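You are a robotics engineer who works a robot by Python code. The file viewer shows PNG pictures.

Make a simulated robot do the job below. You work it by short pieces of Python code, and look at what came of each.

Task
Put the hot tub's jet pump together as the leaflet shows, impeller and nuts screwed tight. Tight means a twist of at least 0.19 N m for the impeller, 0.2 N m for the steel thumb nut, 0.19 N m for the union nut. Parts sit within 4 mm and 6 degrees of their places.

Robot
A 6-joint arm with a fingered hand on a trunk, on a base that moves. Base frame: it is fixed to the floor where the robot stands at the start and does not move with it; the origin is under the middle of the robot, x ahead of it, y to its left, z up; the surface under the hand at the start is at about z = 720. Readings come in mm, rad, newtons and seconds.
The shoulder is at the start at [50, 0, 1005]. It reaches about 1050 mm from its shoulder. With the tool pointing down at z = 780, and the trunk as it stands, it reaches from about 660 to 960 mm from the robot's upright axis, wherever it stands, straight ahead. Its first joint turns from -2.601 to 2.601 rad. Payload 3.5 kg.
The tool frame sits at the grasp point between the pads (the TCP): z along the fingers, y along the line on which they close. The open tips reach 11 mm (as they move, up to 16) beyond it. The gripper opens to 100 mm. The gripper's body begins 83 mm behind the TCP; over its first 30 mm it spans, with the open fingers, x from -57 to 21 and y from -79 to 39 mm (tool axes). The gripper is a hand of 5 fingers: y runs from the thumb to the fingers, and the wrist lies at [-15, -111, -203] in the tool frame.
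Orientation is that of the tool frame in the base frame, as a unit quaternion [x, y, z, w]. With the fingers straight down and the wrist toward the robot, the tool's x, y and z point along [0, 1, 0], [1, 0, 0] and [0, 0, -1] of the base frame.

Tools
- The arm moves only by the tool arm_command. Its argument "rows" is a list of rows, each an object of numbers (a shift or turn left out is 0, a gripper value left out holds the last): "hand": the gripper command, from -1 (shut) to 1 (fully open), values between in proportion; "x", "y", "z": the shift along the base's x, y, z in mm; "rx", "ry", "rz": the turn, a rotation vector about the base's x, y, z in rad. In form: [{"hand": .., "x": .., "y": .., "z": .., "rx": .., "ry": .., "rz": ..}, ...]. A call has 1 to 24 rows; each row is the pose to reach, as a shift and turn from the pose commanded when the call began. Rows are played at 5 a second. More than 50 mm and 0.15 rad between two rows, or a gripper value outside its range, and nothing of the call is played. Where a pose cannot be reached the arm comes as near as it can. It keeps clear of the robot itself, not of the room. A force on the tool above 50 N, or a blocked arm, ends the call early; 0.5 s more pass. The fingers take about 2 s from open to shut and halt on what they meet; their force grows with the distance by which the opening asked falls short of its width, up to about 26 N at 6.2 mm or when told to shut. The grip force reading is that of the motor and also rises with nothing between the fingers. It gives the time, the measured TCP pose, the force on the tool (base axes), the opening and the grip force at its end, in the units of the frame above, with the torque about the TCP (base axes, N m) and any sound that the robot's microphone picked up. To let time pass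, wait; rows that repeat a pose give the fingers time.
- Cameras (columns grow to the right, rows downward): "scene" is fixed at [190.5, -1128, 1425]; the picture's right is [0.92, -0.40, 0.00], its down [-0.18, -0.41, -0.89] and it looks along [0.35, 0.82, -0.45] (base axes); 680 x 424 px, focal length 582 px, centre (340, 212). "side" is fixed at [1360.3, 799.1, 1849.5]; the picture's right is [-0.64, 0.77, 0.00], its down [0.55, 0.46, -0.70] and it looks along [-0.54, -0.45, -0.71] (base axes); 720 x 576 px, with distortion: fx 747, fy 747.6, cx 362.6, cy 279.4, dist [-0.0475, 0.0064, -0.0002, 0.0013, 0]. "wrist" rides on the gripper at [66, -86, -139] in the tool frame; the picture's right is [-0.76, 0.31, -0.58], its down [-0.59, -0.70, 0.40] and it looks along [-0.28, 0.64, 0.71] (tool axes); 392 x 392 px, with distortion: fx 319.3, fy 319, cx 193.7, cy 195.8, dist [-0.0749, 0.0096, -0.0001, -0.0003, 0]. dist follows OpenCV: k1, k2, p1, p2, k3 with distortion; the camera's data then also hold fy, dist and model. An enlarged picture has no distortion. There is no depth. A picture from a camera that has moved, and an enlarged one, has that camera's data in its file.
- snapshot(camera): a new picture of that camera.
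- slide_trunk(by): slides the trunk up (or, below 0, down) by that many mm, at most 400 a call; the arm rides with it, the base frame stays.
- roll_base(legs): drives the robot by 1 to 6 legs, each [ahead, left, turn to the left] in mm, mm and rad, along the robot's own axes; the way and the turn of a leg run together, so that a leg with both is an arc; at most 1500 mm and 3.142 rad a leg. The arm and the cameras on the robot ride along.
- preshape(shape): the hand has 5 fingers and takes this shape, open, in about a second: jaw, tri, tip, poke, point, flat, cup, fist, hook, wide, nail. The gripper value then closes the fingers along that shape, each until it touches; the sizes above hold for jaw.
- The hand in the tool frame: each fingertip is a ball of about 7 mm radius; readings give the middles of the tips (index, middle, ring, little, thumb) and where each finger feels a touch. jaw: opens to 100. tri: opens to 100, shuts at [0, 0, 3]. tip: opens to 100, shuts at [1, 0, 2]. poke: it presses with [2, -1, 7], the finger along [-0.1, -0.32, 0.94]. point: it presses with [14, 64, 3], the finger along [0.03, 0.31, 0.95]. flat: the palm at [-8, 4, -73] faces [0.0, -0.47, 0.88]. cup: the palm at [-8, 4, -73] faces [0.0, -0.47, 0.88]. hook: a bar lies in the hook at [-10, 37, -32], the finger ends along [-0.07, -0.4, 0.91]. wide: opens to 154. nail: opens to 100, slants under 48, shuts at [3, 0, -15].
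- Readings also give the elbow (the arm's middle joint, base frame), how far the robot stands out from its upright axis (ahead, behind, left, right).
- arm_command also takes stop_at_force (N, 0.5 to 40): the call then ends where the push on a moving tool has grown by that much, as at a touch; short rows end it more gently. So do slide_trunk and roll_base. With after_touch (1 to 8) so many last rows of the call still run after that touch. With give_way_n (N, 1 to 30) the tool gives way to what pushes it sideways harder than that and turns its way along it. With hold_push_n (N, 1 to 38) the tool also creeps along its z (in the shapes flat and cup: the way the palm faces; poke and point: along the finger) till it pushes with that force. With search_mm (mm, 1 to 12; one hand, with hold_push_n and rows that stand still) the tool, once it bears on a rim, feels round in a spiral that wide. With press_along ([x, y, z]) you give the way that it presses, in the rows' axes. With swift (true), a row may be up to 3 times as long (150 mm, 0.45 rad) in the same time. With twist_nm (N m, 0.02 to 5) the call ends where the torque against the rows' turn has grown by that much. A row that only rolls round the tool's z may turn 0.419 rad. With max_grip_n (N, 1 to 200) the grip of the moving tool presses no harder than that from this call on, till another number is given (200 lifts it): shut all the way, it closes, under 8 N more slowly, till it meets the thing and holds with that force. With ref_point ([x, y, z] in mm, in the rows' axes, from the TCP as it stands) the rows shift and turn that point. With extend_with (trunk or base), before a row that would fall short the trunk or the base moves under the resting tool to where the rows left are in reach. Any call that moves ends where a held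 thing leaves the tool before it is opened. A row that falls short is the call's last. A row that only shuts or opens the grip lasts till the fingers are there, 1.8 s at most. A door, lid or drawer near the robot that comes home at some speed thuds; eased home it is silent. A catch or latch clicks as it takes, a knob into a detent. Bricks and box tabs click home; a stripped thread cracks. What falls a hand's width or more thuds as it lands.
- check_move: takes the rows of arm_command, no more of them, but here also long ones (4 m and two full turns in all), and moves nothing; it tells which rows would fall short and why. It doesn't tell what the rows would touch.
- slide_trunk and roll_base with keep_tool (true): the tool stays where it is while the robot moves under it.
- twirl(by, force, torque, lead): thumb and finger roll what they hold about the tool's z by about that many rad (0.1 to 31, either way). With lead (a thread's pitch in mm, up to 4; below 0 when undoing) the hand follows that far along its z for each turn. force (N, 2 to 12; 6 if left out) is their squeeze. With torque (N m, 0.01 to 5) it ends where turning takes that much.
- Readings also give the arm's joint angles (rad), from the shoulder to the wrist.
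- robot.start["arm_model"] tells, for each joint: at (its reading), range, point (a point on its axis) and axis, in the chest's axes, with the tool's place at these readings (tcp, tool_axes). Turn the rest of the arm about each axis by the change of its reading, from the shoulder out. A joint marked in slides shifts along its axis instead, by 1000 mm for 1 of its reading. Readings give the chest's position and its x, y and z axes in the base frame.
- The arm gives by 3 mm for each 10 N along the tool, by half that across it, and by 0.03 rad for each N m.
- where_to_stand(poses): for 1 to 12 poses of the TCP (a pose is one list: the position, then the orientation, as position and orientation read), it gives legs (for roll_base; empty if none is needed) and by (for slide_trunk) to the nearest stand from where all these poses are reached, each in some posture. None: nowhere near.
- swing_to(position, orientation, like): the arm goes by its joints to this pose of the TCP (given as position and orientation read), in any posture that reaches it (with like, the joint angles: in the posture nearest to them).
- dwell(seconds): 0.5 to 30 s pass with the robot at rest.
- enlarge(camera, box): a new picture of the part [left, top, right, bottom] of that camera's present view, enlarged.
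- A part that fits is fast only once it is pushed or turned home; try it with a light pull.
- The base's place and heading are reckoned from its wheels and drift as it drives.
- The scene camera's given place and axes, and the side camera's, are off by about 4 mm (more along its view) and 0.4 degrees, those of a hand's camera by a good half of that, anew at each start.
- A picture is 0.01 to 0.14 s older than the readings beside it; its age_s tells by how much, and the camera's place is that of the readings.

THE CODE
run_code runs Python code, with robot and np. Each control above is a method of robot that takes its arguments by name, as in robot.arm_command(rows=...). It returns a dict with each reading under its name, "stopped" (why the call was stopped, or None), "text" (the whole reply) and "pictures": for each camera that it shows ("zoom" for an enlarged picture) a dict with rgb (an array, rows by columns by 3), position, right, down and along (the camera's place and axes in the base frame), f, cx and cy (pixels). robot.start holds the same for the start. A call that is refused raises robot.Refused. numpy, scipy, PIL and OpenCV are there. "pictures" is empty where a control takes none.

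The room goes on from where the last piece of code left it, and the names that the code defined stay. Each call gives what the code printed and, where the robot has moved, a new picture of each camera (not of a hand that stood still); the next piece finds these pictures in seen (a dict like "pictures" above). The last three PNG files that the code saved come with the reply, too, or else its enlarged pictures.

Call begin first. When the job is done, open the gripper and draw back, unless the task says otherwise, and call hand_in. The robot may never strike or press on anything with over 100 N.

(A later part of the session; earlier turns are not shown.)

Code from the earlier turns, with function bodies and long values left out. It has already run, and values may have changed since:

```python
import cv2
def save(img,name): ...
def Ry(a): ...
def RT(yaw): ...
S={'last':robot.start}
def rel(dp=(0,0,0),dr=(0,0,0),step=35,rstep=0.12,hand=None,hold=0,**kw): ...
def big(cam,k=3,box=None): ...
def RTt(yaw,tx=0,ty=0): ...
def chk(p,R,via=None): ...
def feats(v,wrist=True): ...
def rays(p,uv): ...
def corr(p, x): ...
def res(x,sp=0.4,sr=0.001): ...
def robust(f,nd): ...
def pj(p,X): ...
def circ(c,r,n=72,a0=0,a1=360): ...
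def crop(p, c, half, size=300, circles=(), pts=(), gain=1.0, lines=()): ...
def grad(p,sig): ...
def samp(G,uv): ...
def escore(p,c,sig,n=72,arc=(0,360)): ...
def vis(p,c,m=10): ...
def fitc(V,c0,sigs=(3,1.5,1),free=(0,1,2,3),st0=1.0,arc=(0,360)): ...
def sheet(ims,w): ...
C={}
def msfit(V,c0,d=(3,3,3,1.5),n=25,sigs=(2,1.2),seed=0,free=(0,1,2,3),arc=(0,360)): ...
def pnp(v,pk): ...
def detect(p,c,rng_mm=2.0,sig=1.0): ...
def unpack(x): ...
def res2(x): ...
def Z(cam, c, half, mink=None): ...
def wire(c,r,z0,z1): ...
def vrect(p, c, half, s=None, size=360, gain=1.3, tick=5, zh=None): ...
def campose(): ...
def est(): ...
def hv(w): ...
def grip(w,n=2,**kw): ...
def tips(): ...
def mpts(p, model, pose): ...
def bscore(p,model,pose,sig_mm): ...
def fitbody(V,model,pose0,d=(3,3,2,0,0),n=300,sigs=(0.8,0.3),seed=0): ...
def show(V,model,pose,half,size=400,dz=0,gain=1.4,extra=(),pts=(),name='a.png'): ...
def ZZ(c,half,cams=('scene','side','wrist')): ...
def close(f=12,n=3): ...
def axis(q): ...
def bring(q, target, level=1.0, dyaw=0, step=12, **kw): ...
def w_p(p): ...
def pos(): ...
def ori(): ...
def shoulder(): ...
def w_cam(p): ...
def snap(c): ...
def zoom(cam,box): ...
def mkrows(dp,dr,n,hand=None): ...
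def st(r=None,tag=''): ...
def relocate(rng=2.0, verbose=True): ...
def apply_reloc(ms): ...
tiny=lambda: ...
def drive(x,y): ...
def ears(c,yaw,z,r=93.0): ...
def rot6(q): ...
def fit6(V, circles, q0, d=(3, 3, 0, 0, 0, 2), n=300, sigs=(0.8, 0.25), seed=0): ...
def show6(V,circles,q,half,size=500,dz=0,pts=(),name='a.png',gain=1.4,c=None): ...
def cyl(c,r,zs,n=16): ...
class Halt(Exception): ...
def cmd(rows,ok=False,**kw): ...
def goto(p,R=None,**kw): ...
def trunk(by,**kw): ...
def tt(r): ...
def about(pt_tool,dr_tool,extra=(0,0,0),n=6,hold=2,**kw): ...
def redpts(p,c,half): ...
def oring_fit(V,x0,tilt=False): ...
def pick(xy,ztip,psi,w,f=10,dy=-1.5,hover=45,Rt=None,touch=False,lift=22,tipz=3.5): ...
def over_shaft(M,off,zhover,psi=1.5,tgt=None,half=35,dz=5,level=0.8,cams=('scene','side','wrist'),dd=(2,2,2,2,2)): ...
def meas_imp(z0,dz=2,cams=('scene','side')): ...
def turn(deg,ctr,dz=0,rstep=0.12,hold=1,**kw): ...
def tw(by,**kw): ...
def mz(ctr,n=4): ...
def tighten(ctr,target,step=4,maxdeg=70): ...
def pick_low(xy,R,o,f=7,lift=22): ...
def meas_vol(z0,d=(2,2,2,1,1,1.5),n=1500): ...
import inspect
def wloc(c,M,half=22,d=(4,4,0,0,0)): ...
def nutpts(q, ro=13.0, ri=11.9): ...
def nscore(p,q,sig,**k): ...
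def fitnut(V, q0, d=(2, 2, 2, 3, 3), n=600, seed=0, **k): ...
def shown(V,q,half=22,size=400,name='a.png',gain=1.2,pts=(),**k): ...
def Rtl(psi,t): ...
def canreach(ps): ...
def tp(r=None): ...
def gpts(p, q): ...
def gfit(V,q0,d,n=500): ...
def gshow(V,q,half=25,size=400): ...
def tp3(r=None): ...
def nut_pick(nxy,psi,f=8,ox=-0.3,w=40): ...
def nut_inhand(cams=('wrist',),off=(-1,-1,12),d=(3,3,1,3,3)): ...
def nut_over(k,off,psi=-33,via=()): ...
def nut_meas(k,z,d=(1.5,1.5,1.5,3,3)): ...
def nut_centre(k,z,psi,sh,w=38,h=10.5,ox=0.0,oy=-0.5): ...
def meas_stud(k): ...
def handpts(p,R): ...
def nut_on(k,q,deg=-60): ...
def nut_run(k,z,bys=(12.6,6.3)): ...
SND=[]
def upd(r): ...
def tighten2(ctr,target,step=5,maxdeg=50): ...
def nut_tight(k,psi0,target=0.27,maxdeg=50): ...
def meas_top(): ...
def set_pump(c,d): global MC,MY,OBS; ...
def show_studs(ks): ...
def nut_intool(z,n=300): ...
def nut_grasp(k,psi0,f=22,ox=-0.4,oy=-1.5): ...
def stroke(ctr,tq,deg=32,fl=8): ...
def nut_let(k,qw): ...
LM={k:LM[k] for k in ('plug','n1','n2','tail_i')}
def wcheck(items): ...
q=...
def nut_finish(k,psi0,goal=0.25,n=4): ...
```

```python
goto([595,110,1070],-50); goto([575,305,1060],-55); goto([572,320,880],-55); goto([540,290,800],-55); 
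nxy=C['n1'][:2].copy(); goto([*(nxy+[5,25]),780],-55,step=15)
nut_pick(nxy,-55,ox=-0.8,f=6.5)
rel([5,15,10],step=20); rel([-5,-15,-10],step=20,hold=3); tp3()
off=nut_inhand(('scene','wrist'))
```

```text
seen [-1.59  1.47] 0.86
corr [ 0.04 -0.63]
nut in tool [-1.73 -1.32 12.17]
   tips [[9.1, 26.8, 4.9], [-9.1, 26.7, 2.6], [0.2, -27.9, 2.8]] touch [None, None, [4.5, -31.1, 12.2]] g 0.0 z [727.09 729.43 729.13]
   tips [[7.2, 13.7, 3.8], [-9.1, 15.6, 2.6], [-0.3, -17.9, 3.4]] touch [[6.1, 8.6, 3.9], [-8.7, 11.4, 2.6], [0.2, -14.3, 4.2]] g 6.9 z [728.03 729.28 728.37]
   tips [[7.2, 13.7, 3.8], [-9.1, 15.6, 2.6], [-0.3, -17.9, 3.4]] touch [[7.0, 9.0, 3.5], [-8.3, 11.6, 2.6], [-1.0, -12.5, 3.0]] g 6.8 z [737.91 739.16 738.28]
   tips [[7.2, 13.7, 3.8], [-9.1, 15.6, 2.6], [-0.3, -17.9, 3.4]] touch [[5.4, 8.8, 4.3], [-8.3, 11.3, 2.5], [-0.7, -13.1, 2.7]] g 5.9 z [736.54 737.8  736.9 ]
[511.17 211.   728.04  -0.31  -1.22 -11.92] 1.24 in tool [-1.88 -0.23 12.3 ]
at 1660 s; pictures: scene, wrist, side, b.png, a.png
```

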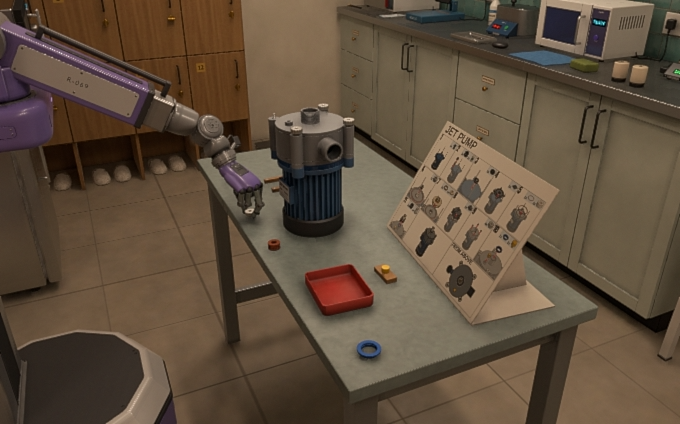

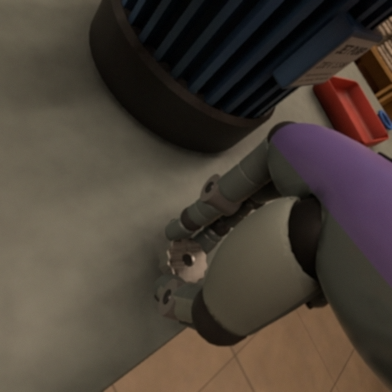

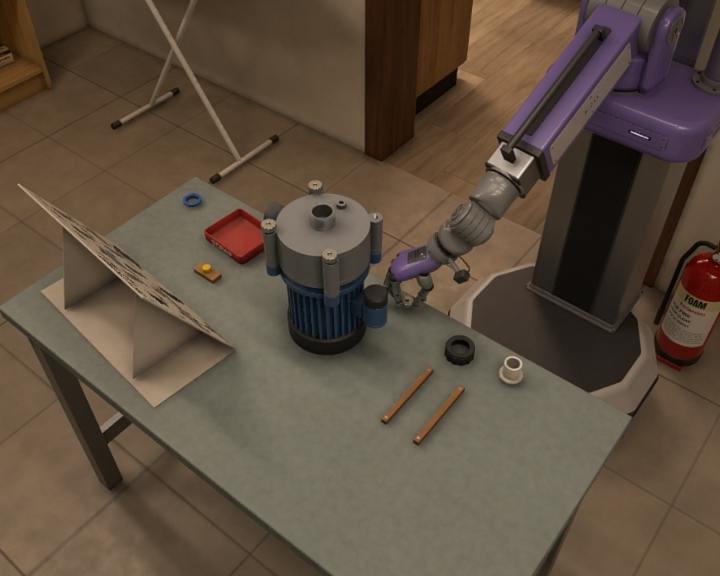

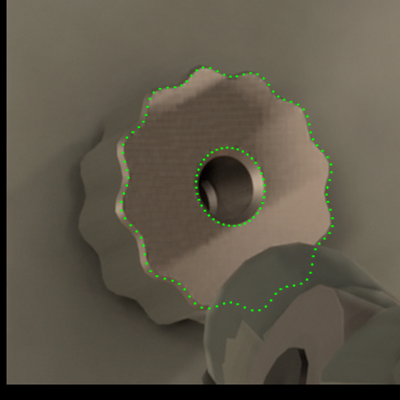

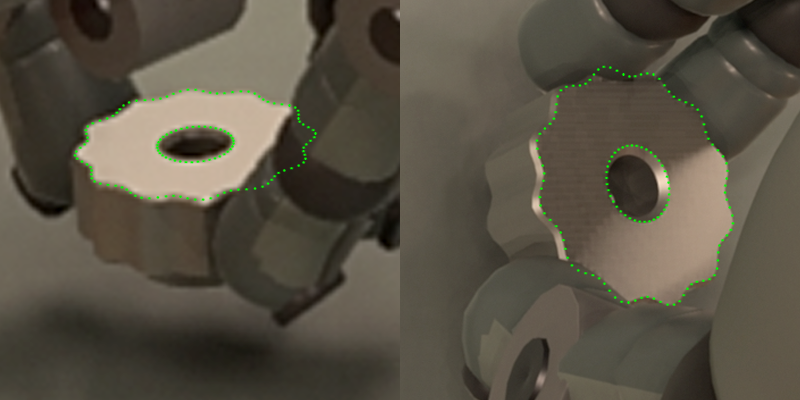

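```python
c=C['stud_a']; V=ZZ(c[:3]-[0,0,4],14,('scene','side')); qs,s=fitbody(V,[('s',2.85,-9,-2)],c[:3],(1,1,0,0,0)); print('stud a',qs[:2]-c[:2],s)
if np.linalg.norm(qs[:2]-c[:2])<1: C['stud_a'][:2]=qs[:2]
show_studs('a')
via=[([518,235,780],-55),([540,290,800],-55),([572,320,880],-55),([575,305,1060],-55)]
print(canreach([(p,RT(y)) for p,y in via]+[([*C['stud_a'][:2],1050],RT(-33)),([*C['stud_a'][:2],1000],RT(-33))])[:80])
q,V=nut_over('a',off,psi=-33,via=via)
```

```text
stud a [3.09 2.77] 1.053947308815997
every row is in reach
fingertips at the last pose, as now bent (base frame): [[5
   tips [[7.2, 13.7, 3.8], [-9.1, 15.6, 2.6], [-0.3, -17.9, 3.4]] touch [[4.9, 9.2, 3.9], [-8.0, 11.2, 3.4], [-1.3, -13.3, 3.0]] g 6.1 z [776.52 777.66 776.97]
   tips [[7.2, 13.7, 3.8], [-9.1, 15.6, 2.6], [-0.3, -17.9, 3.4]] touch [[5.1, 9.2, 4.0], [-7.9, 11.0, 3.3], [-1.4, -13.1, 2.4]] g 6.5 z [796.83 798.05 797.2 ]
   tips [[8.2, 13.5, 3.3], [-9.2, 14.4, 2.7], [1.0, -19.2, 3.3]] touch [[6.0, 9.4, 3.2], [-8.3, 9.6, 3.5], [0.5, -13.8, 3.2]] g 6.1 z [877.   877.61 876.99]
   tips [[8.2, 13.5, 3.3], [-9.3, 16.4, 3.0], [0.1, -18.9, 2.1]] touch [[5.3, 8.8, 3.4], [-7.9, 10.8, 3.3], [-1.2, -13.2, 2.3]] g 6.7 z [1057.72 1058.01 1058.95]
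   tips [[8.2, 13.5, 3.3], [-9.1, 15.8, 3.7], [0.1, -18.9, 2.1]] touch [[5.6, 9.3, 4.2], [-8.1, 10.7, 2.3], [-0.4, -12.1, 3.3]] g 6.2 z [1020.42 1019.93 1021.49]
hover [ 581.48  176.62 1010.92   -0.05   -1.81    8.12] 1.09 in tool [-1.63  0.5  12.71]
nut [ 579.43  177.39 1006.86    0.47   -0.28    8.69] 1.12 err [-0.8  -0.34]
 p [ 579.9  180.8 1020. ] yaw -32.7 tilt [-0.3 -0.9] F [0.7, 0.1, -0.3] M [0.0, 0.04, -0.02] w 18.3 g 6.0
at 1671 s; pictures: scene, wrist, side, b.png, a.png
```

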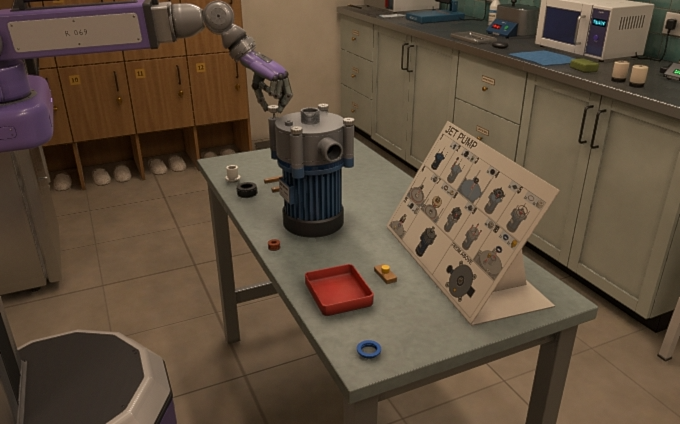

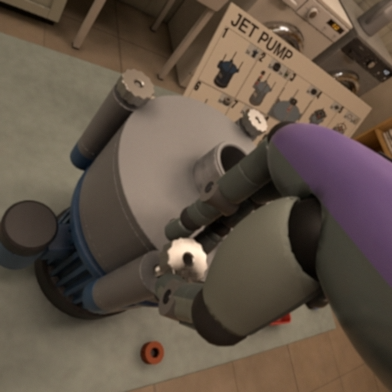

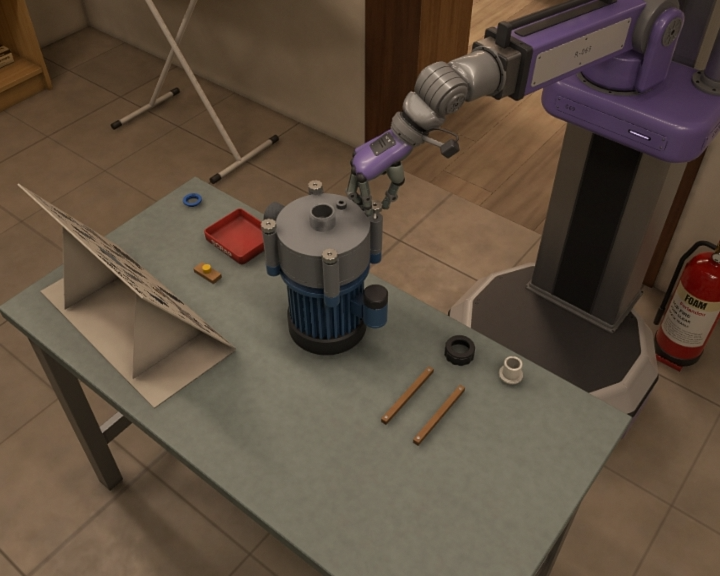

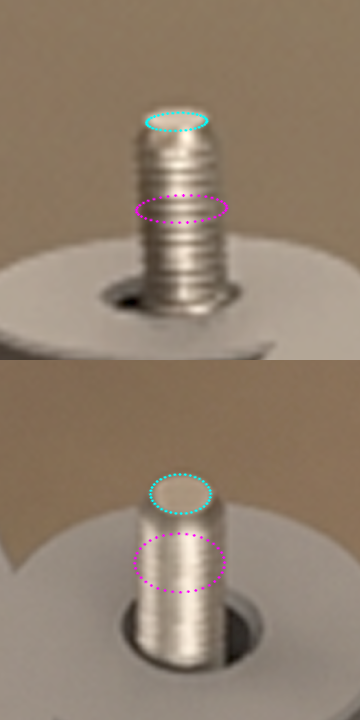

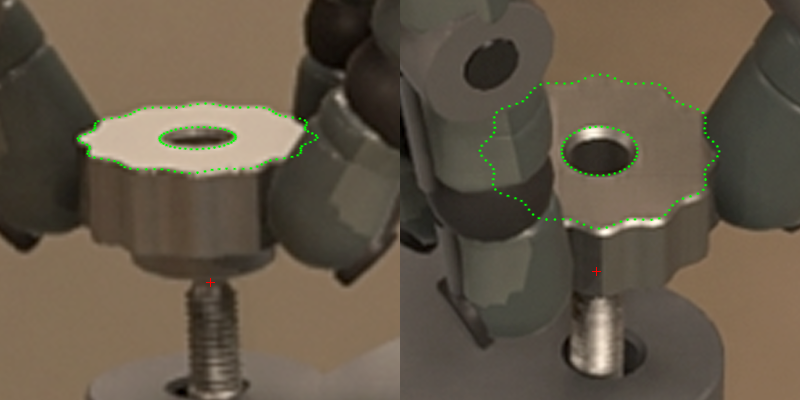

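```python
k='a'; tgt=C['stud_a'][:2]; d=(tgt-q[:2])*0.9
rel([d[0],d[1],-2],step=2,hold=1)
r=rel([0,0,-8],step=0.7,stop_at_force=3,hold=1); st(); tp3()
q,V=nut_meas(k,998,(1.5,1.5,3.5,3,3)); assert q[2]<999.5 and np.linalg.norm(q[:2]-tgt)<1.2
cmd([dict(hand=hv(w)) for w in (24,28,32,36,40,40)],ok=True)
q,V=nut_meas(k,995.5,(1.0,1.0,2,3,3)); assert q[2]<996
qt,qw=nut_centre(k,995.4,-33,'tip')
q,V=nut_run(k,995.4,(6.3,))
if q[2]<994.9: q,V=nut_run(k,q[2],(12.6,4))
```

```text
p [ 581.2  181.2 1009.5] yaw -32.6 tilt [-0.3 -1.1] F [-1.1, -0.5, -0.4] M [-0.03, 0.0, 0.02] w 19.0 g 6.6 
   tips [[8.2, 13.5, 3.3], [-8.8, 15.5, 2.5], [0.1, -18.9, 2.1]] touch [[5.9, 9.3, 2.6], [-8.3, 10.8, 3.3], [-1.5, -12.2, 3.0]] g 6.6 z [1006.35 1007.46 1007.47]
nut [579.93 177.76 998.18   0.66   1.45   8.49] 1.05 err [-0.3   0.04]
 p [ 581.2  181.2 1009.5] yaw -32.6 tilt [-0.3 -1.1] F [-1.1, -0.5, -0.4] M [-0.03, 0.0, 0.02] w 19.0 g 6.6 
nut [580.59 178.63 994.98   0.26  -0.58   9.24] 1.14 err [0.36 0.9 ]
 p [ 581.2  181.2 1009.7] yaw -32.6 tilt [-0.3 -1.1] F [0.03, -0.08, -0.03] M [-0.01, 0.01, 0.0] w 41.6 g 0.1 
true [580.18 177.84 995.25   0.     0.   -20.44] 1.13 wrist off [1.17 0.46] 1.32
left [ 0.25 -1.16  1.2 ] 
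 p [ 580.9  178.9 1007.9] yaw -33.1 tilt [-0.1  0.5] F [-0.48, 0.12, 0.08] M [-0.03, 0.0, 0.0] w 22.0 g 0.1 fingers rolled: 6.318| strokes: 11
stops so far: 1, the hardest at 55 N | fingers rolled: 6.318 | strokes: 11
nut [580.45 178.9  993.81   0.18  -0.66   7.04] 1.19 err [0.22 1.17]
 p [ 580.9  178.9 1007.9] yaw -33.1 tilt [-0.1  0.5] F [-0.48, 0.12, 0.08] M [-0.03, 0.0, 0.0] w 22.0 g 0.1 fingers rolled: 6.318| strokes: 11
 p [ 581.3  177.6 1005.7] yaw -33.1 tilt [-0.1  0.5] F [-0.66, 0.66, 0.13] M [-0.05, -0.03, 0.03] w 33.3 g 0.1 fingers rolled: 12.392| strokes: 19| stopped: it turns too hard, or the strokes slip, at about 0.13 N m
stops so far: 1, the hardest at 55 N | fingers rolled: 12.392 | strokes: 19 | stopped: it turns too hard, or the strokes slip, at about 0.13 N m
nut [580.25 178.1  992.14   0.21  -0.85  -9.26] 1.2 err [0.02 0.38]
 p [ 581.3  177.6 1005.7] yaw -33.1 tilt [-0.1  0.5] F [-0.66, 0.66, 0.13] M [-0.05, -0.03, 0.03] w 33.3 g 0.1 fingers rolled: 12.392| strokes: 19| stopped: it turns too hard, or the strokes slip, at about 0.13 N m
at 1751 s; pictures: scene, wrist, side, a.png
```

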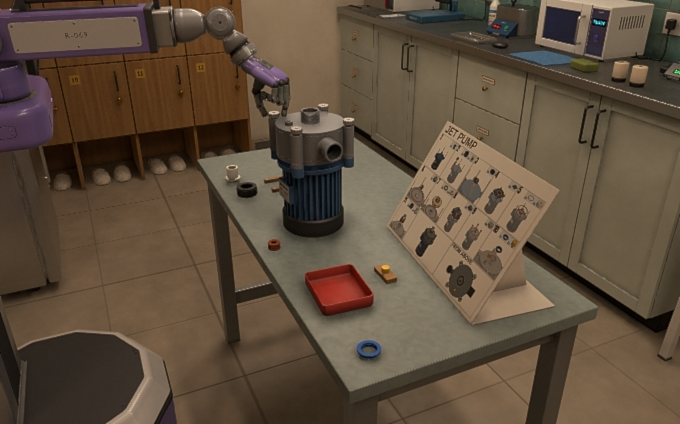

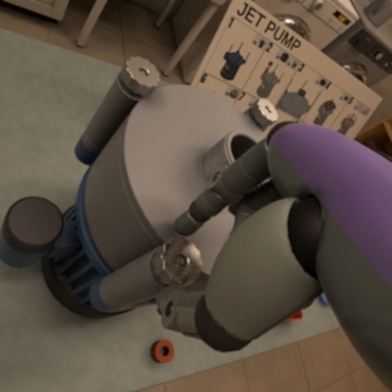

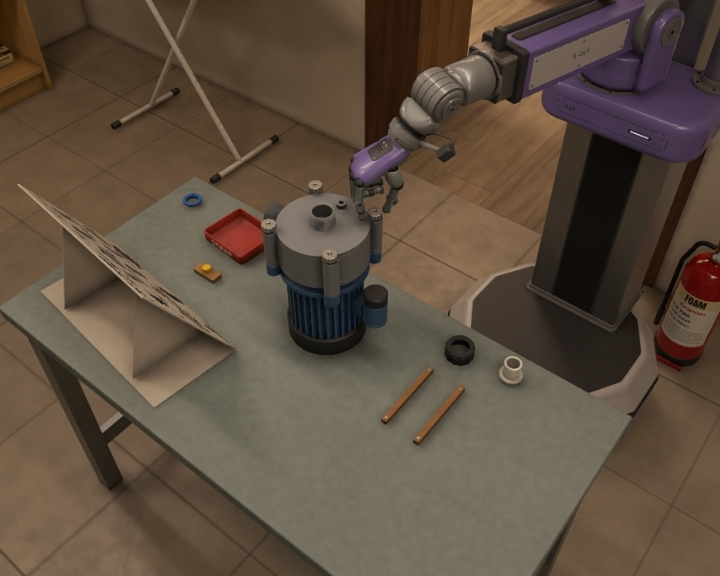

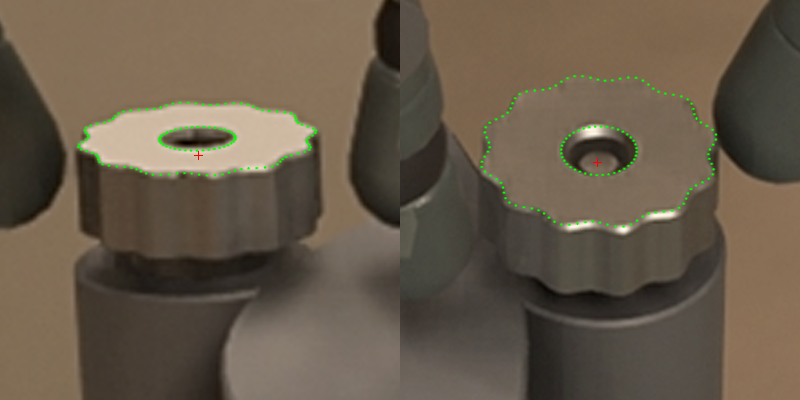

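```python
C['stud_a'][:2]=[580.25,178.05]
m=nut_finish('a',-42,n=3)
```

```text
nut yaw -9.7 1.11 psi -54.7
in tool [ 0.96 -0.97 13.58] 0.99
in tool [ 0.2  -1.44 13.36] 0.99
in tool [-1.09 -1.57 13.7 ] 1.01
in tool [-1.09 -1.52 13.8 ] 1.01
   tips [[9.1, 13.1, 3.5], [-8.2, 14.1, 2.5], [-0.3, -18.7, 3.4]] touch [[6.2, 9.4, 2.7], [-7.8, 10.1, 2.8], [-0.5, -14.3, 2.9]] g 16.0 z [1002.33 1003.23 1002.45]
start 0.014 F tool [ 0.37 -0.55  0.43]
None
torque 0.213 F tool [ 2.72 -1.6   0.07] yaw -86.0
   tips [[7.9, 13.0, 3.2], [-10.2, 13.9, 3.2], [0.0, -18.2, 1.7]] touch [[4.7, 11.1, 3.0], [-6.3, 10.3, 3.2], [0.8, -13.6, 2.6]] g 21.8 z [1001.43 1001.38 1002.88]
nut [580.73 178.43 991.92   0.     0.    -1.35] moved [0.48 0.38] turned (mod 30) 22.0
nut yaw -1.3 1.21 psi -46.3
in tool [-1.77 -1.86 12.77] 1.28
in tool [-0.26 -1.87 11.93] 1.26
   tips [[7.5, 12.1, 3.0], [-9.5, 11.6, 4.0], [0.1, -18.4, 1.5]] touch [[6.5, 9.6, 2.8], [-6.7, 9.0, 3.7], [-0.1, -14.9, 2.8]] g 15.6 z [1000.74  999.83 1002.37]
start 0.035 F tool [1.91 1.67 0.1 ]
stopped in row 12: the force on the tool changed by as much as was asked; the commanded pose now lies on the row's line, as far along as the tool got
torque 0.199 F tool [-5.49  0.58 -0.19] yaw -71.4
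   tips [[7.7, 13.8, 3.8], [-8.0, 8.8, 2.8], [-2.2, -18.5, 2.1]] touch [[6.7, 10.8, 2.8], [-5.0, 7.4, 3.2], [1.5, -13.9, 1.1]] g 22.2 z [1000.82 1001.9  1002.39]
nut [580.74 178.43 991.92   0.     0.    -2.58] moved [0.49 0.38] turned (mod 30) 1.0
nut yaw -2.6 1.27 psi -47.6
in tool [-1.41 -2.5  11.12] 1.26
in tool [-1.22 -1.74 11.1 ] 1.28
in tool [-0.72 -1.09 11.81] 1.31
   tips [[9.4, 10.0, 2.9], [-9.7, 10.8, 3.6], [-1.0, -15.6, 1.8]] touch [[8.4, 9.2, 2.7], [-8.9, 8.5, 3.8], [-1.1, -12.9, 2.0]] g 21.9 z [1000.21  999.49 1001.35]
start 0.025 F tool [ 0.99 -4.06  0.  ]
stopped in row 12: the torque grew by the amount asked; the commanded pose is now the measured one
torque 0.022 F tool [6.54 9.5  0.35] yaw -71.8
   tips [[7.3, 7.3, 1.7], [-8.8, 7.8, 2.5], [15.1, 3.2, -4.4]] touch [None, [-8.6, 6.9, 1.9], None] g 22.2 z [1001.5  1000.67 1007.61]
nut [580.67 178.52 991.89   0.     0.     5.89] moved [0.42 0.47] turned (mod 30) 21.1
at 1824 s; pictures: scene, wrist, side, a.png
```

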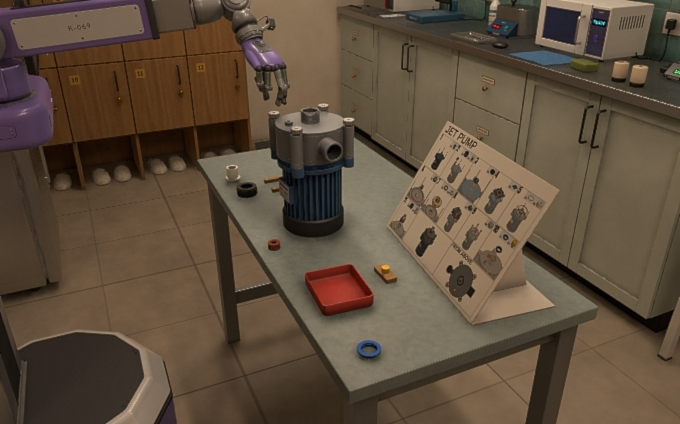

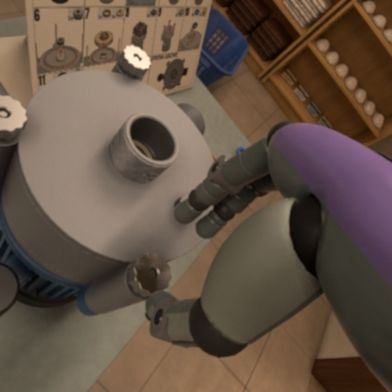

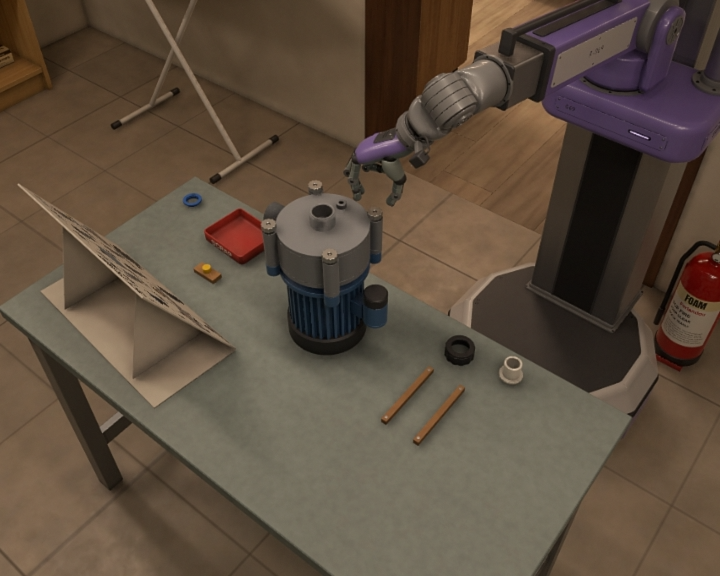

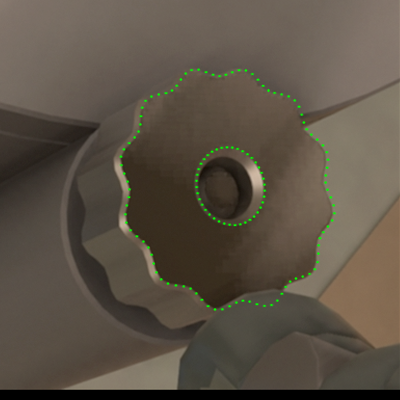

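```python
C['stud_a'][:2]=[580.45,178.2]
def nut_test(k,psi0,tq=0.25,f=20,deg=28):
    for i in range(3):
        qw,m0=nut_grasp(k,psi0,f=f); ft=np.array(S['last']['fingertips']); span=(ft[0,1]+ft[1,1])/2-ft[4,1]
        if span>29.5 and abs(ft[0,1]-ft[1,1])<2.5: break
        print('poor grip',span); cmd([dict(hand=hv(42))]*3,ok=True)
    else: return None
    m=stroke(qw[:2],tq-max(m0,0),deg=deg); nut_let(k,qw); return m
m=nut_test('a',-35); print(SND)
```

```text
nut yaw 5.6 1.35 psi -39.4
in tool [ 0.59 -1.52 11.76] 1.31
in tool [ 0.19 -2.18 11.63] 1.3
in tool [-0.92 -1.67 11.37] 1.33
in tool [-1.   -1.61 11.45] 1.34
   tips [[8.5, 12.6, 2.4], [-9.1, 11.8, 2.6], [0.3, -17.6, 3.2]] touch [[7.6, 9.6, 3.5], [-8.0, 9.7, 2.5], [-0.2, -13.4, 3.0]] g 20.2 z [1001.98 1001.8  1001.29]
start -0.034 F tool [ 2.68 -1.59  0.03]
None
torque 0.036 F tool [ 1.33 -1.91  0.16] yaw -67.1
   tips [[10.0, 6.6, 1.8], [-8.6, 11.8, 4.2], [-4.0, -16.6, 1.5]] touch [[9.3, 6.1, 1.2], [-5.6, 11.2, 3.6], [-4.1, -13.0, 1.7]] g 20.2 z [1001.39  999.04 1001.72]
nut [580.68 178.44 991.89   0.     0.     5.26] moved [0.23 0.24] turned (mod 30) 0.4
[]
at 1845 s; pictures: scene, wrist, side, a.png
```

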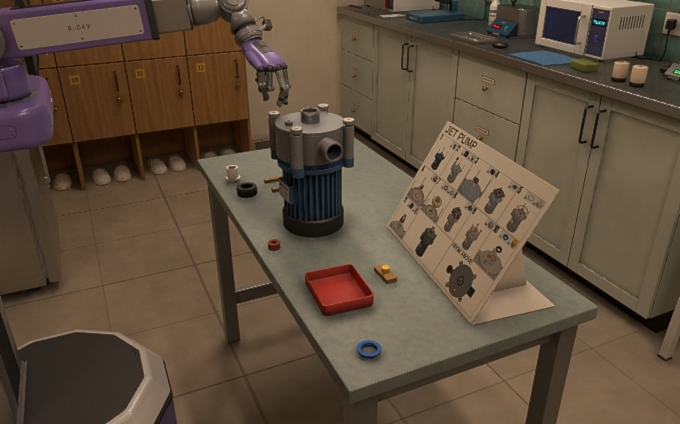

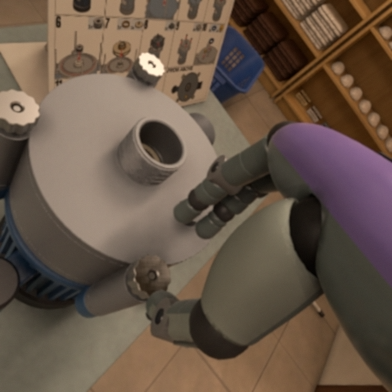

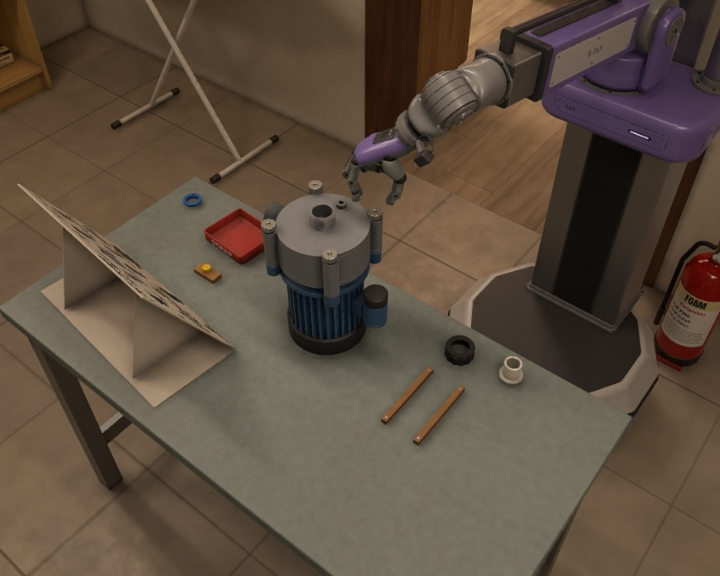

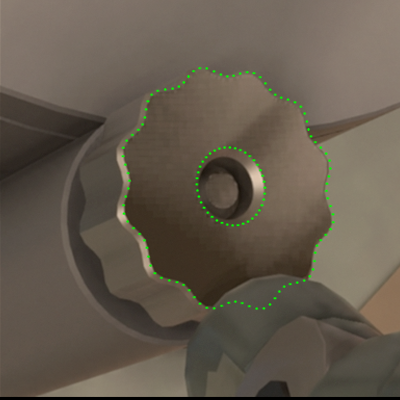

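```python
src=inspect.getsource(nut_grasp).replace("f=22,ox=-0.4,oy=-1.5","f=22,ox=-0.4,oy=-1.5,tz=13.3").replace("1001.0]","992.1+tz-3.5]").replace("abs(e[1])<0.9: break","abs(e[1])<0.9 and abs(t[2]-tz)<0.7: break").replace("rel(R@np.r_[e*0.8,0],hold=1)","rel(R@np.r_[e*0.8,(t[2]-tz)*0.8],hold=1)"); exec(src)
def steps(ctr,degs,tq,fl=7):
    best=0
    for d in degs:
        r=turn(-d,ctr,rstep=0.05,hold=0,stop_at_force=fl); m,F=mz(ctr,2); R=est()[1]; ft=S['last']['fingertips']
        print(d,'torque',round(m,3),'F',(R.T@F).round(1),[ft[i] for i in (0,1,4)],r['stopped'] or '')
        if m>=tq or m<best-0.06 or np.linalg.norm(F[:2])>7: break
        best=max(best,m)
    return m
qw,m0=nut_grasp('a',-45,f=22)
m=steps(qw[:2],(7,5,4,4,4),0.25); nut_let('a',qw)
```

```text
nut yaw 6.4 1.0 psi -38.6
in tool [-1.63 -1.28 13.47] 1.35
in tool [-0.67 -1.41 11.99] 1.34
in tool [-0.31 -2.12 13.19] 1.33
   tips [[9.1, 11.8, 3.3], [-9.3, 12.8, 4.0], [-0.1, -19.5, 2.8]] touch [[6.9, 8.0, 3.3], [-7.3, 9.0, 3.7], [-1.5, -15.9, 3.2]] g 15.5 z [1002.18 1001.41 1002.57]
start -0.018 F tool [ 0.83  1.31 -0.43]
7 torque 0.073 F [4.9 1.9 0.1] [[7.5, 10.8, 3.4], [-11.8, 12.9, 4.4], [-1.8, -20.2, 1.9]] 
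5 torque -0.128 F [-5.2 -0.4 -0.3] [[10.0, 11.4, 3.1], [-11.2, 9.7, 2.8], [0.0, -18.9, 2.3]] 
nut [580.56 178.46 991.9    0.     0.     5.75] moved [0.11 0.26] turned (mod 30) -0.9
at 1866 s; pictures: scene, wrist, side, a.png
```

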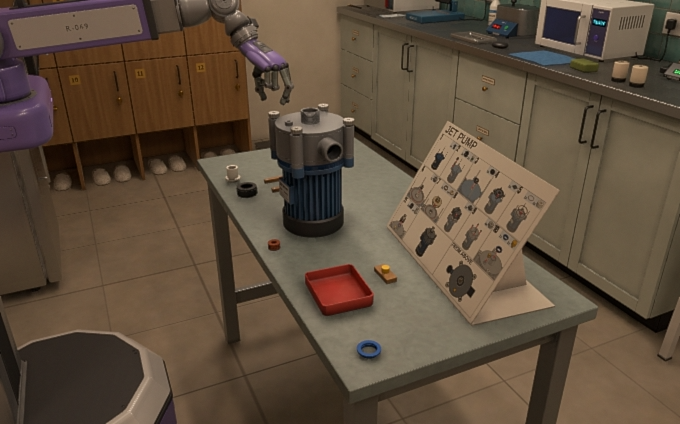

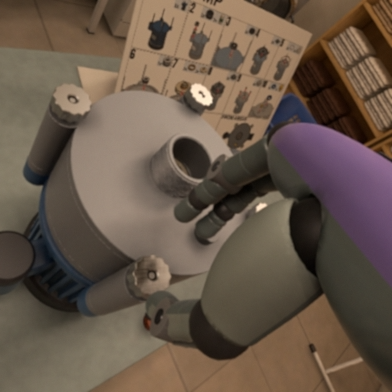

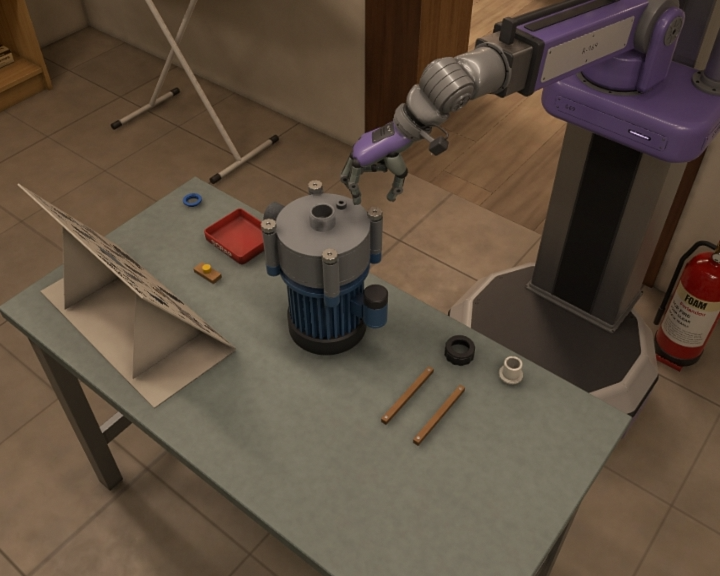

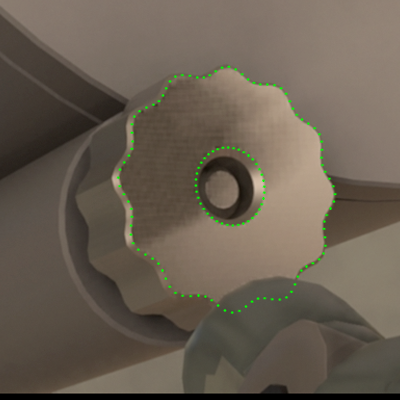

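```python
src2=src.replace("def nut_grasp(","def nut_grasp2(").replace("psi=psi0+((q0[5]+15-psi0+15)%30-15)","psi=psi0"); exec(src2)
qw,m0=nut_grasp2('a',-54.4,f=22,tz=13.0)
r=cmd([dict(hand=-1)]*6); tp3()
m=steps(qw[:2],(7,5,4,4,4),0.24); nut_let('a',qw)
```

```text
nut yaw 6.9 0.94 psi -54.4
in tool [-0.33 -2.04 13.66] 0.98
   tips [[8.1, 11.5, 2.5], [-9.4, 15.3, 2.6], [0.9, -18.4, 2.0]] touch [[5.0, 9.1, 3.2], [-6.6, 9.7, 2.9], [0.4, -13.8, 1.9]] g 19.9 z [1003.07 1002.97 1003.45]
start 0.006 F tool [ 1.14 -1.72  0.47]
   tips [[9.2, 12.5, 3.3], [-9.4, 15.3, 2.6], [1.0, -19.4, 1.8]] touch [[6.0, 9.6, 2.2], [-8.1, 9.8, 3.1], [0.0, -14.2, 2.4]] g 22.5 z [1002.31 1003.01 1003.66]
7 torque 0.028 F [ 3.5 -0.9 -2. ] [[9.0, 11.2, 2.6], [-9.9, 12.3, 2.4], [-0.4, -19.7, 1.8]] 
5 torque 0.183 F [ 4.1 -0.3  0.1] [[8.3, 12.0, 3.2], [-10.5, 14.8, 3.1], [-1.9, -18.2, 2.2]] 
4 torque 0.284 F [ 4.3 -1.6 -1.9] [[8.5, 11.3, 3.7], [-10.5, 14.8, 3.1], [-1.9, -18.2, 2.2]] 
nut [580.67 178.39 991.9    0.     0.     5.51] moved [0.22 0.19] turned (mod 30) -0.3
at 1887 s; pictures: scene, wrist, side, a.png
```

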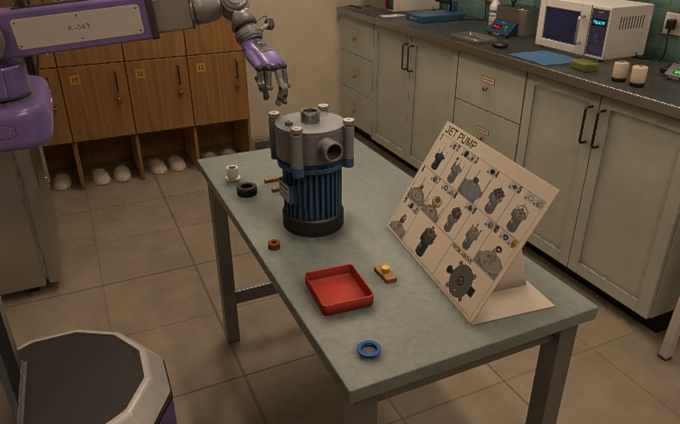

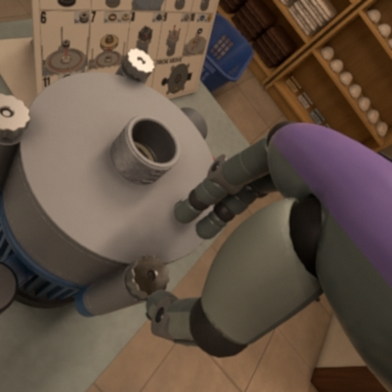

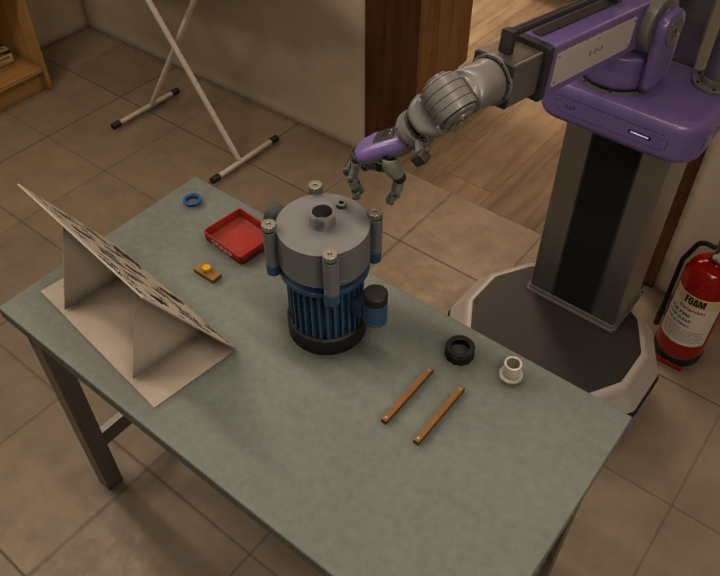

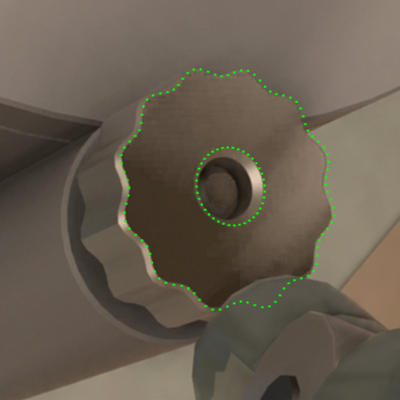

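```python
rel([0,0,25]); goto([650,118,1075],-40)
T=meas_top(); set_pump(T['c'][0],T['d'][0]); goto([*C['stud_c'][:2],1065],-29)
qw,m0=nut_grasp2('c',-29,f=22,tz=13.2); r=cmd([dict(hand=-1)]*5)
m=steps(qw[:2],(7,4,3,3,3,3),0.225); nut_let('c',qw)
rel([0,0,25]); goto([*C['stud_d'][:2],1065],-15.3)
qw,m0=nut_grasp2('d',-15.3,f=22,tz=13.2); r=cmd([dict(hand=-1)]*5)
m=steps(qw[:2],(7,4,3,3,3,3),0.225); nut_let('d',qw)
```

```text
c [722.05  57.51 992.25   0.     0.   -17.8 ] 1.26
d [711.62 188.7  991.94   0.     0.   -15.25] 1.12
[651.28 117.9 ] 4.54564005953209 {'a': array([580.51, 178.24]), 'b': array([590.94,  47.13]), 'c': array([722.05,  57.55]), 'd': array([711.62, 188.66])}
nut yaw 11.6 1.42 psi -29
in tool [-1.35 -1.29 12.21] 1.16
in tool [-0.51 -2.68 11.33] 1.08
in tool [-0.16 -0.54 13.7 ] 1.22
in tool [-0.58 -1.51 13.49] 1.18
   tips [[9.7, 11.8, 3.3], [-10.3, 13.5, 2.0], [1.3, -18.5, 3.0]] touch [[6.4, 9.3, 2.3], [-7.5, 10.8, 3.3], [0.4, -13.7, 2.9]] g 15.1 z [1002.77 1004.01 1002.96]
start 0.016 F tool [ 1.51 -1.11 -0.2 ]
7 torque 0.105 F [ 3.9 -2.1 -0.3] [[8.4, 11.8, 3.2], [-9.0, 13.7, 3.6], [-2.7, -18.5, 2.8]] 
4 torque 0.213 F [ 2.8 -0.3  0.3] [[8.8, 11.0, 3.5], [-8.4, 13.9, 2.8], [-2.7, -18.5, 2.8]] 
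3 torque 0.247 F [ 2.9 -0.6  0.2] [[9.0, 11.3, 3.5], [-8.4, 13.9, 2.8], [-2.0, -19.0, 2.7]] 
nut [721.96  57.45 992.34   0.     0.    12.1 ] moved [-0.08 -0.1 ] turned (mod 30) 0.6
nut yaw -15.3 1.17 psi -15.3
in tool [-1.1  -0.66 11.44] 0.85
in tool [-0.52 -1.83 11.96] 0.99
in tool [-0.91 -0.34 14.61] 0.9
in tool [-0.23 -3.05 12.8 ] 0.99
   tips [[8.5, 12.7, 3.8], [-8.8, 12.9, 3.5], [-1.0, -19.1, 2.4]] touch [[5.6, 10.1, 3.6], [-6.6, 10.0, 3.5], [-1.0, -13.8, 3.1]] g 15.3 z [1001.82 1002.1  1003.24]
start 0.001 F tool [ 0.32  1.09 -0.53]
7 torque 0.1 F [2.  1.  0.2] [[7.4, 13.4, 2.4], [-7.9, 14.1, 4.9], [-2.1, -17.0, 2.4]] 
4 torque 0.157 F [1.5 0.8 0.5] [[7.4, 13.4, 2.4], [-7.9, 14.1, 4.9], [-2.1, -17.0, 2.4]] 
3 torque 0.131 F [-1.6  0.6  0.3] [[10.5, 14.1, 3.2], [-7.7, 13.3, 4.5], [-1.4, -18.4, 2.2]] 
3 torque 0.247 F [-2.8 -0.4  0.6] [[10.5, 14.1, 3.2], [-7.8, 13.3, 3.6], [-0.9, -18.6, 2.3]] 
nut [711.73 189.01 991.86   0.     0.    13.93] moved [0.11 0.35] turned (mod 30) 2.3
at 1940 s; pictures: scene, wrist, side, a.png
```

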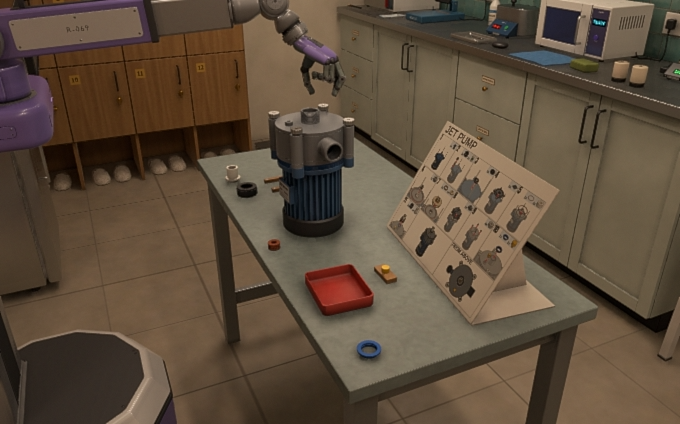

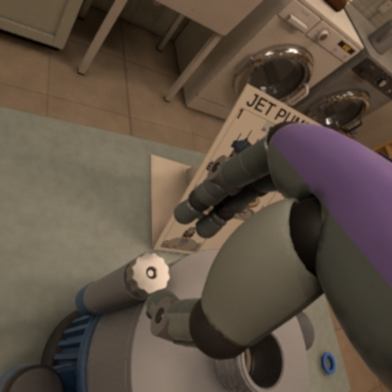

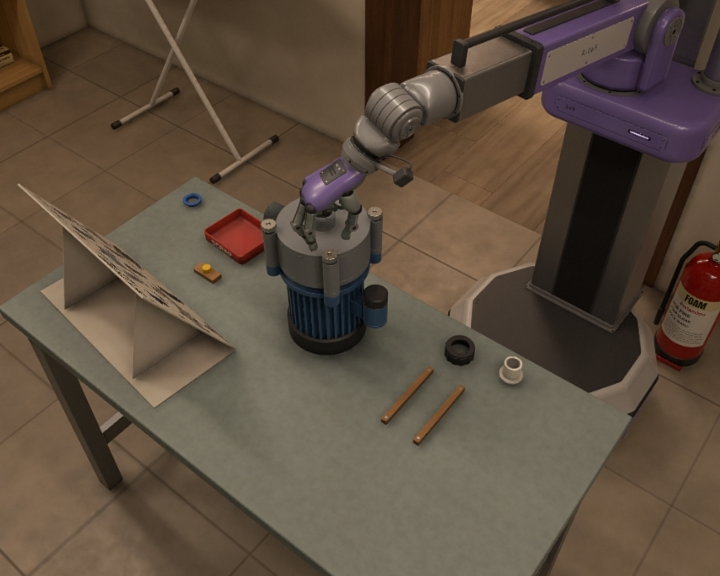

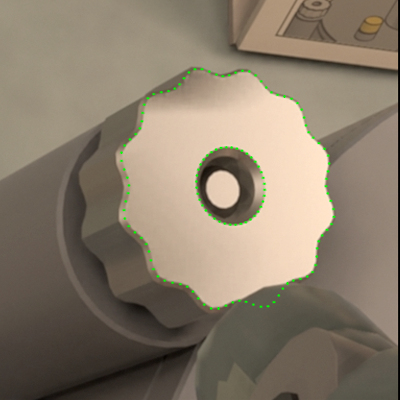

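```python
goto([711,188,1100],-20); goto([640,280,1110],-20)
drive(-30,-60)
LM={k:LM[k] for k in ('plug','tail_i')}
for k in 'abcd': LM['n'+k]=np.r_[C['stud_'+k][:2],1005.1,4.1]
cg=np.r_[C['blue_o'][:2],726]; V=ZZ(cg,30,('scene','side')); cp=np.r_[C['plug'][:2],736]; Vp=ZZ(cp,30,('scene','side'))
save(np.vstack([np.hstack([crop(v,cg,30,450,gain=1.4) for v in V]),np.hstack([crop(v,cp,30,450,gain=1.4) for v in Vp])]),'a.png')
```

```text
p [ 667.4 -110.2 1109.2] yaw -20.3 tilt [0.1 0.1] F [0.4, 0.7, -0.2] M [0.0, -0.03, 0.02] w 43.7 g 0.1 
[-33.1, -53.9, -0.022]
at 1946 s; pictures: scene, wrist, side, a.png
```

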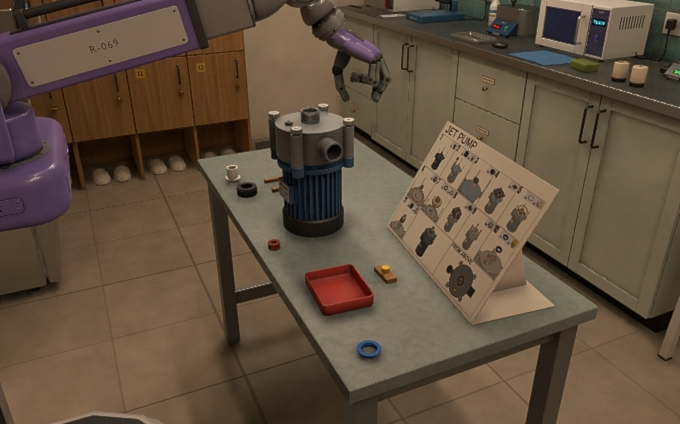

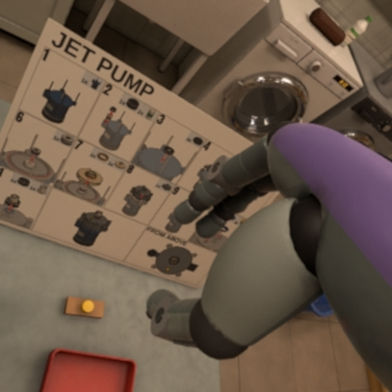

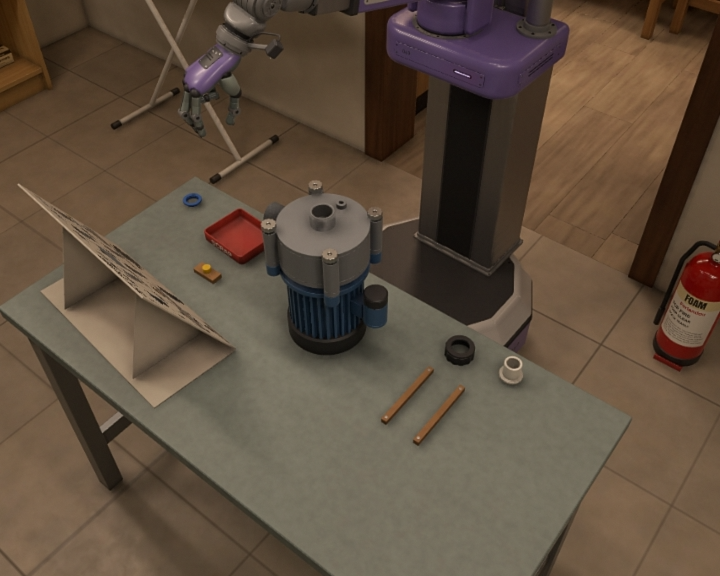

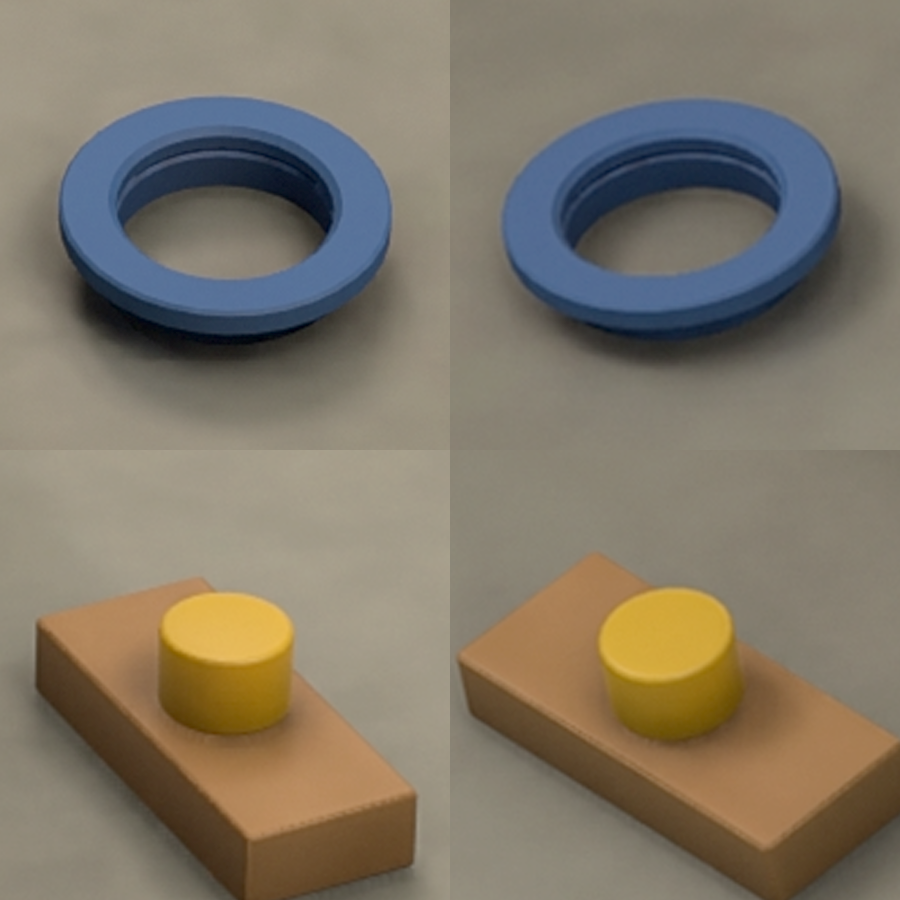

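```python
a=robot.enlarge(camera='wrist',box=[0,180,130,290]); im1=a['pictures']['zoom']['rgb']
a=robot.enlarge(camera='wrist',box=[130,215,215,300]); im2=a['pictures']['zoom']['rgb']
goto([640,0,1110],10); st()
ms=[relocate(12)]; apply_reloc(ms)
ms=[relocate()]; goto([620,60,1100],-30); ms.append(relocate()); apply_reloc(ms)
save(cv2.resize(np.hstack([im1,im2]),None,fx=1.5,fy=1.5,interpolation=cv2.INTER_CUBIC),'a.png')
```

```text
p [ 640.4   -0.5 1109.3] yaw 10.0 tilt [0.1 0.1] F [0.0, -0.7, 0.0] M [0.03, -0.01, -0.01] w 43.7 g 0.0 
landmarks 1 res [0.] true-est [ 2.23 -0.12  0.07] dyaw 0.40
TW [ 7.38 -2.43  0.  ] 1.526092856252325
landmarks 1 res [0.] true-est [ 0.   -0.    0.09] dyaw -0.00
landmarks 3 res [0.1 0.1 0.2] true-est [ 0.75 -0.3   0.11] dyaw -0.11
TW [ 7.73 -1.98  0.  ] 1.4703817156243697
at 1950 s; pictures: scene, wrist, side, a.png
```

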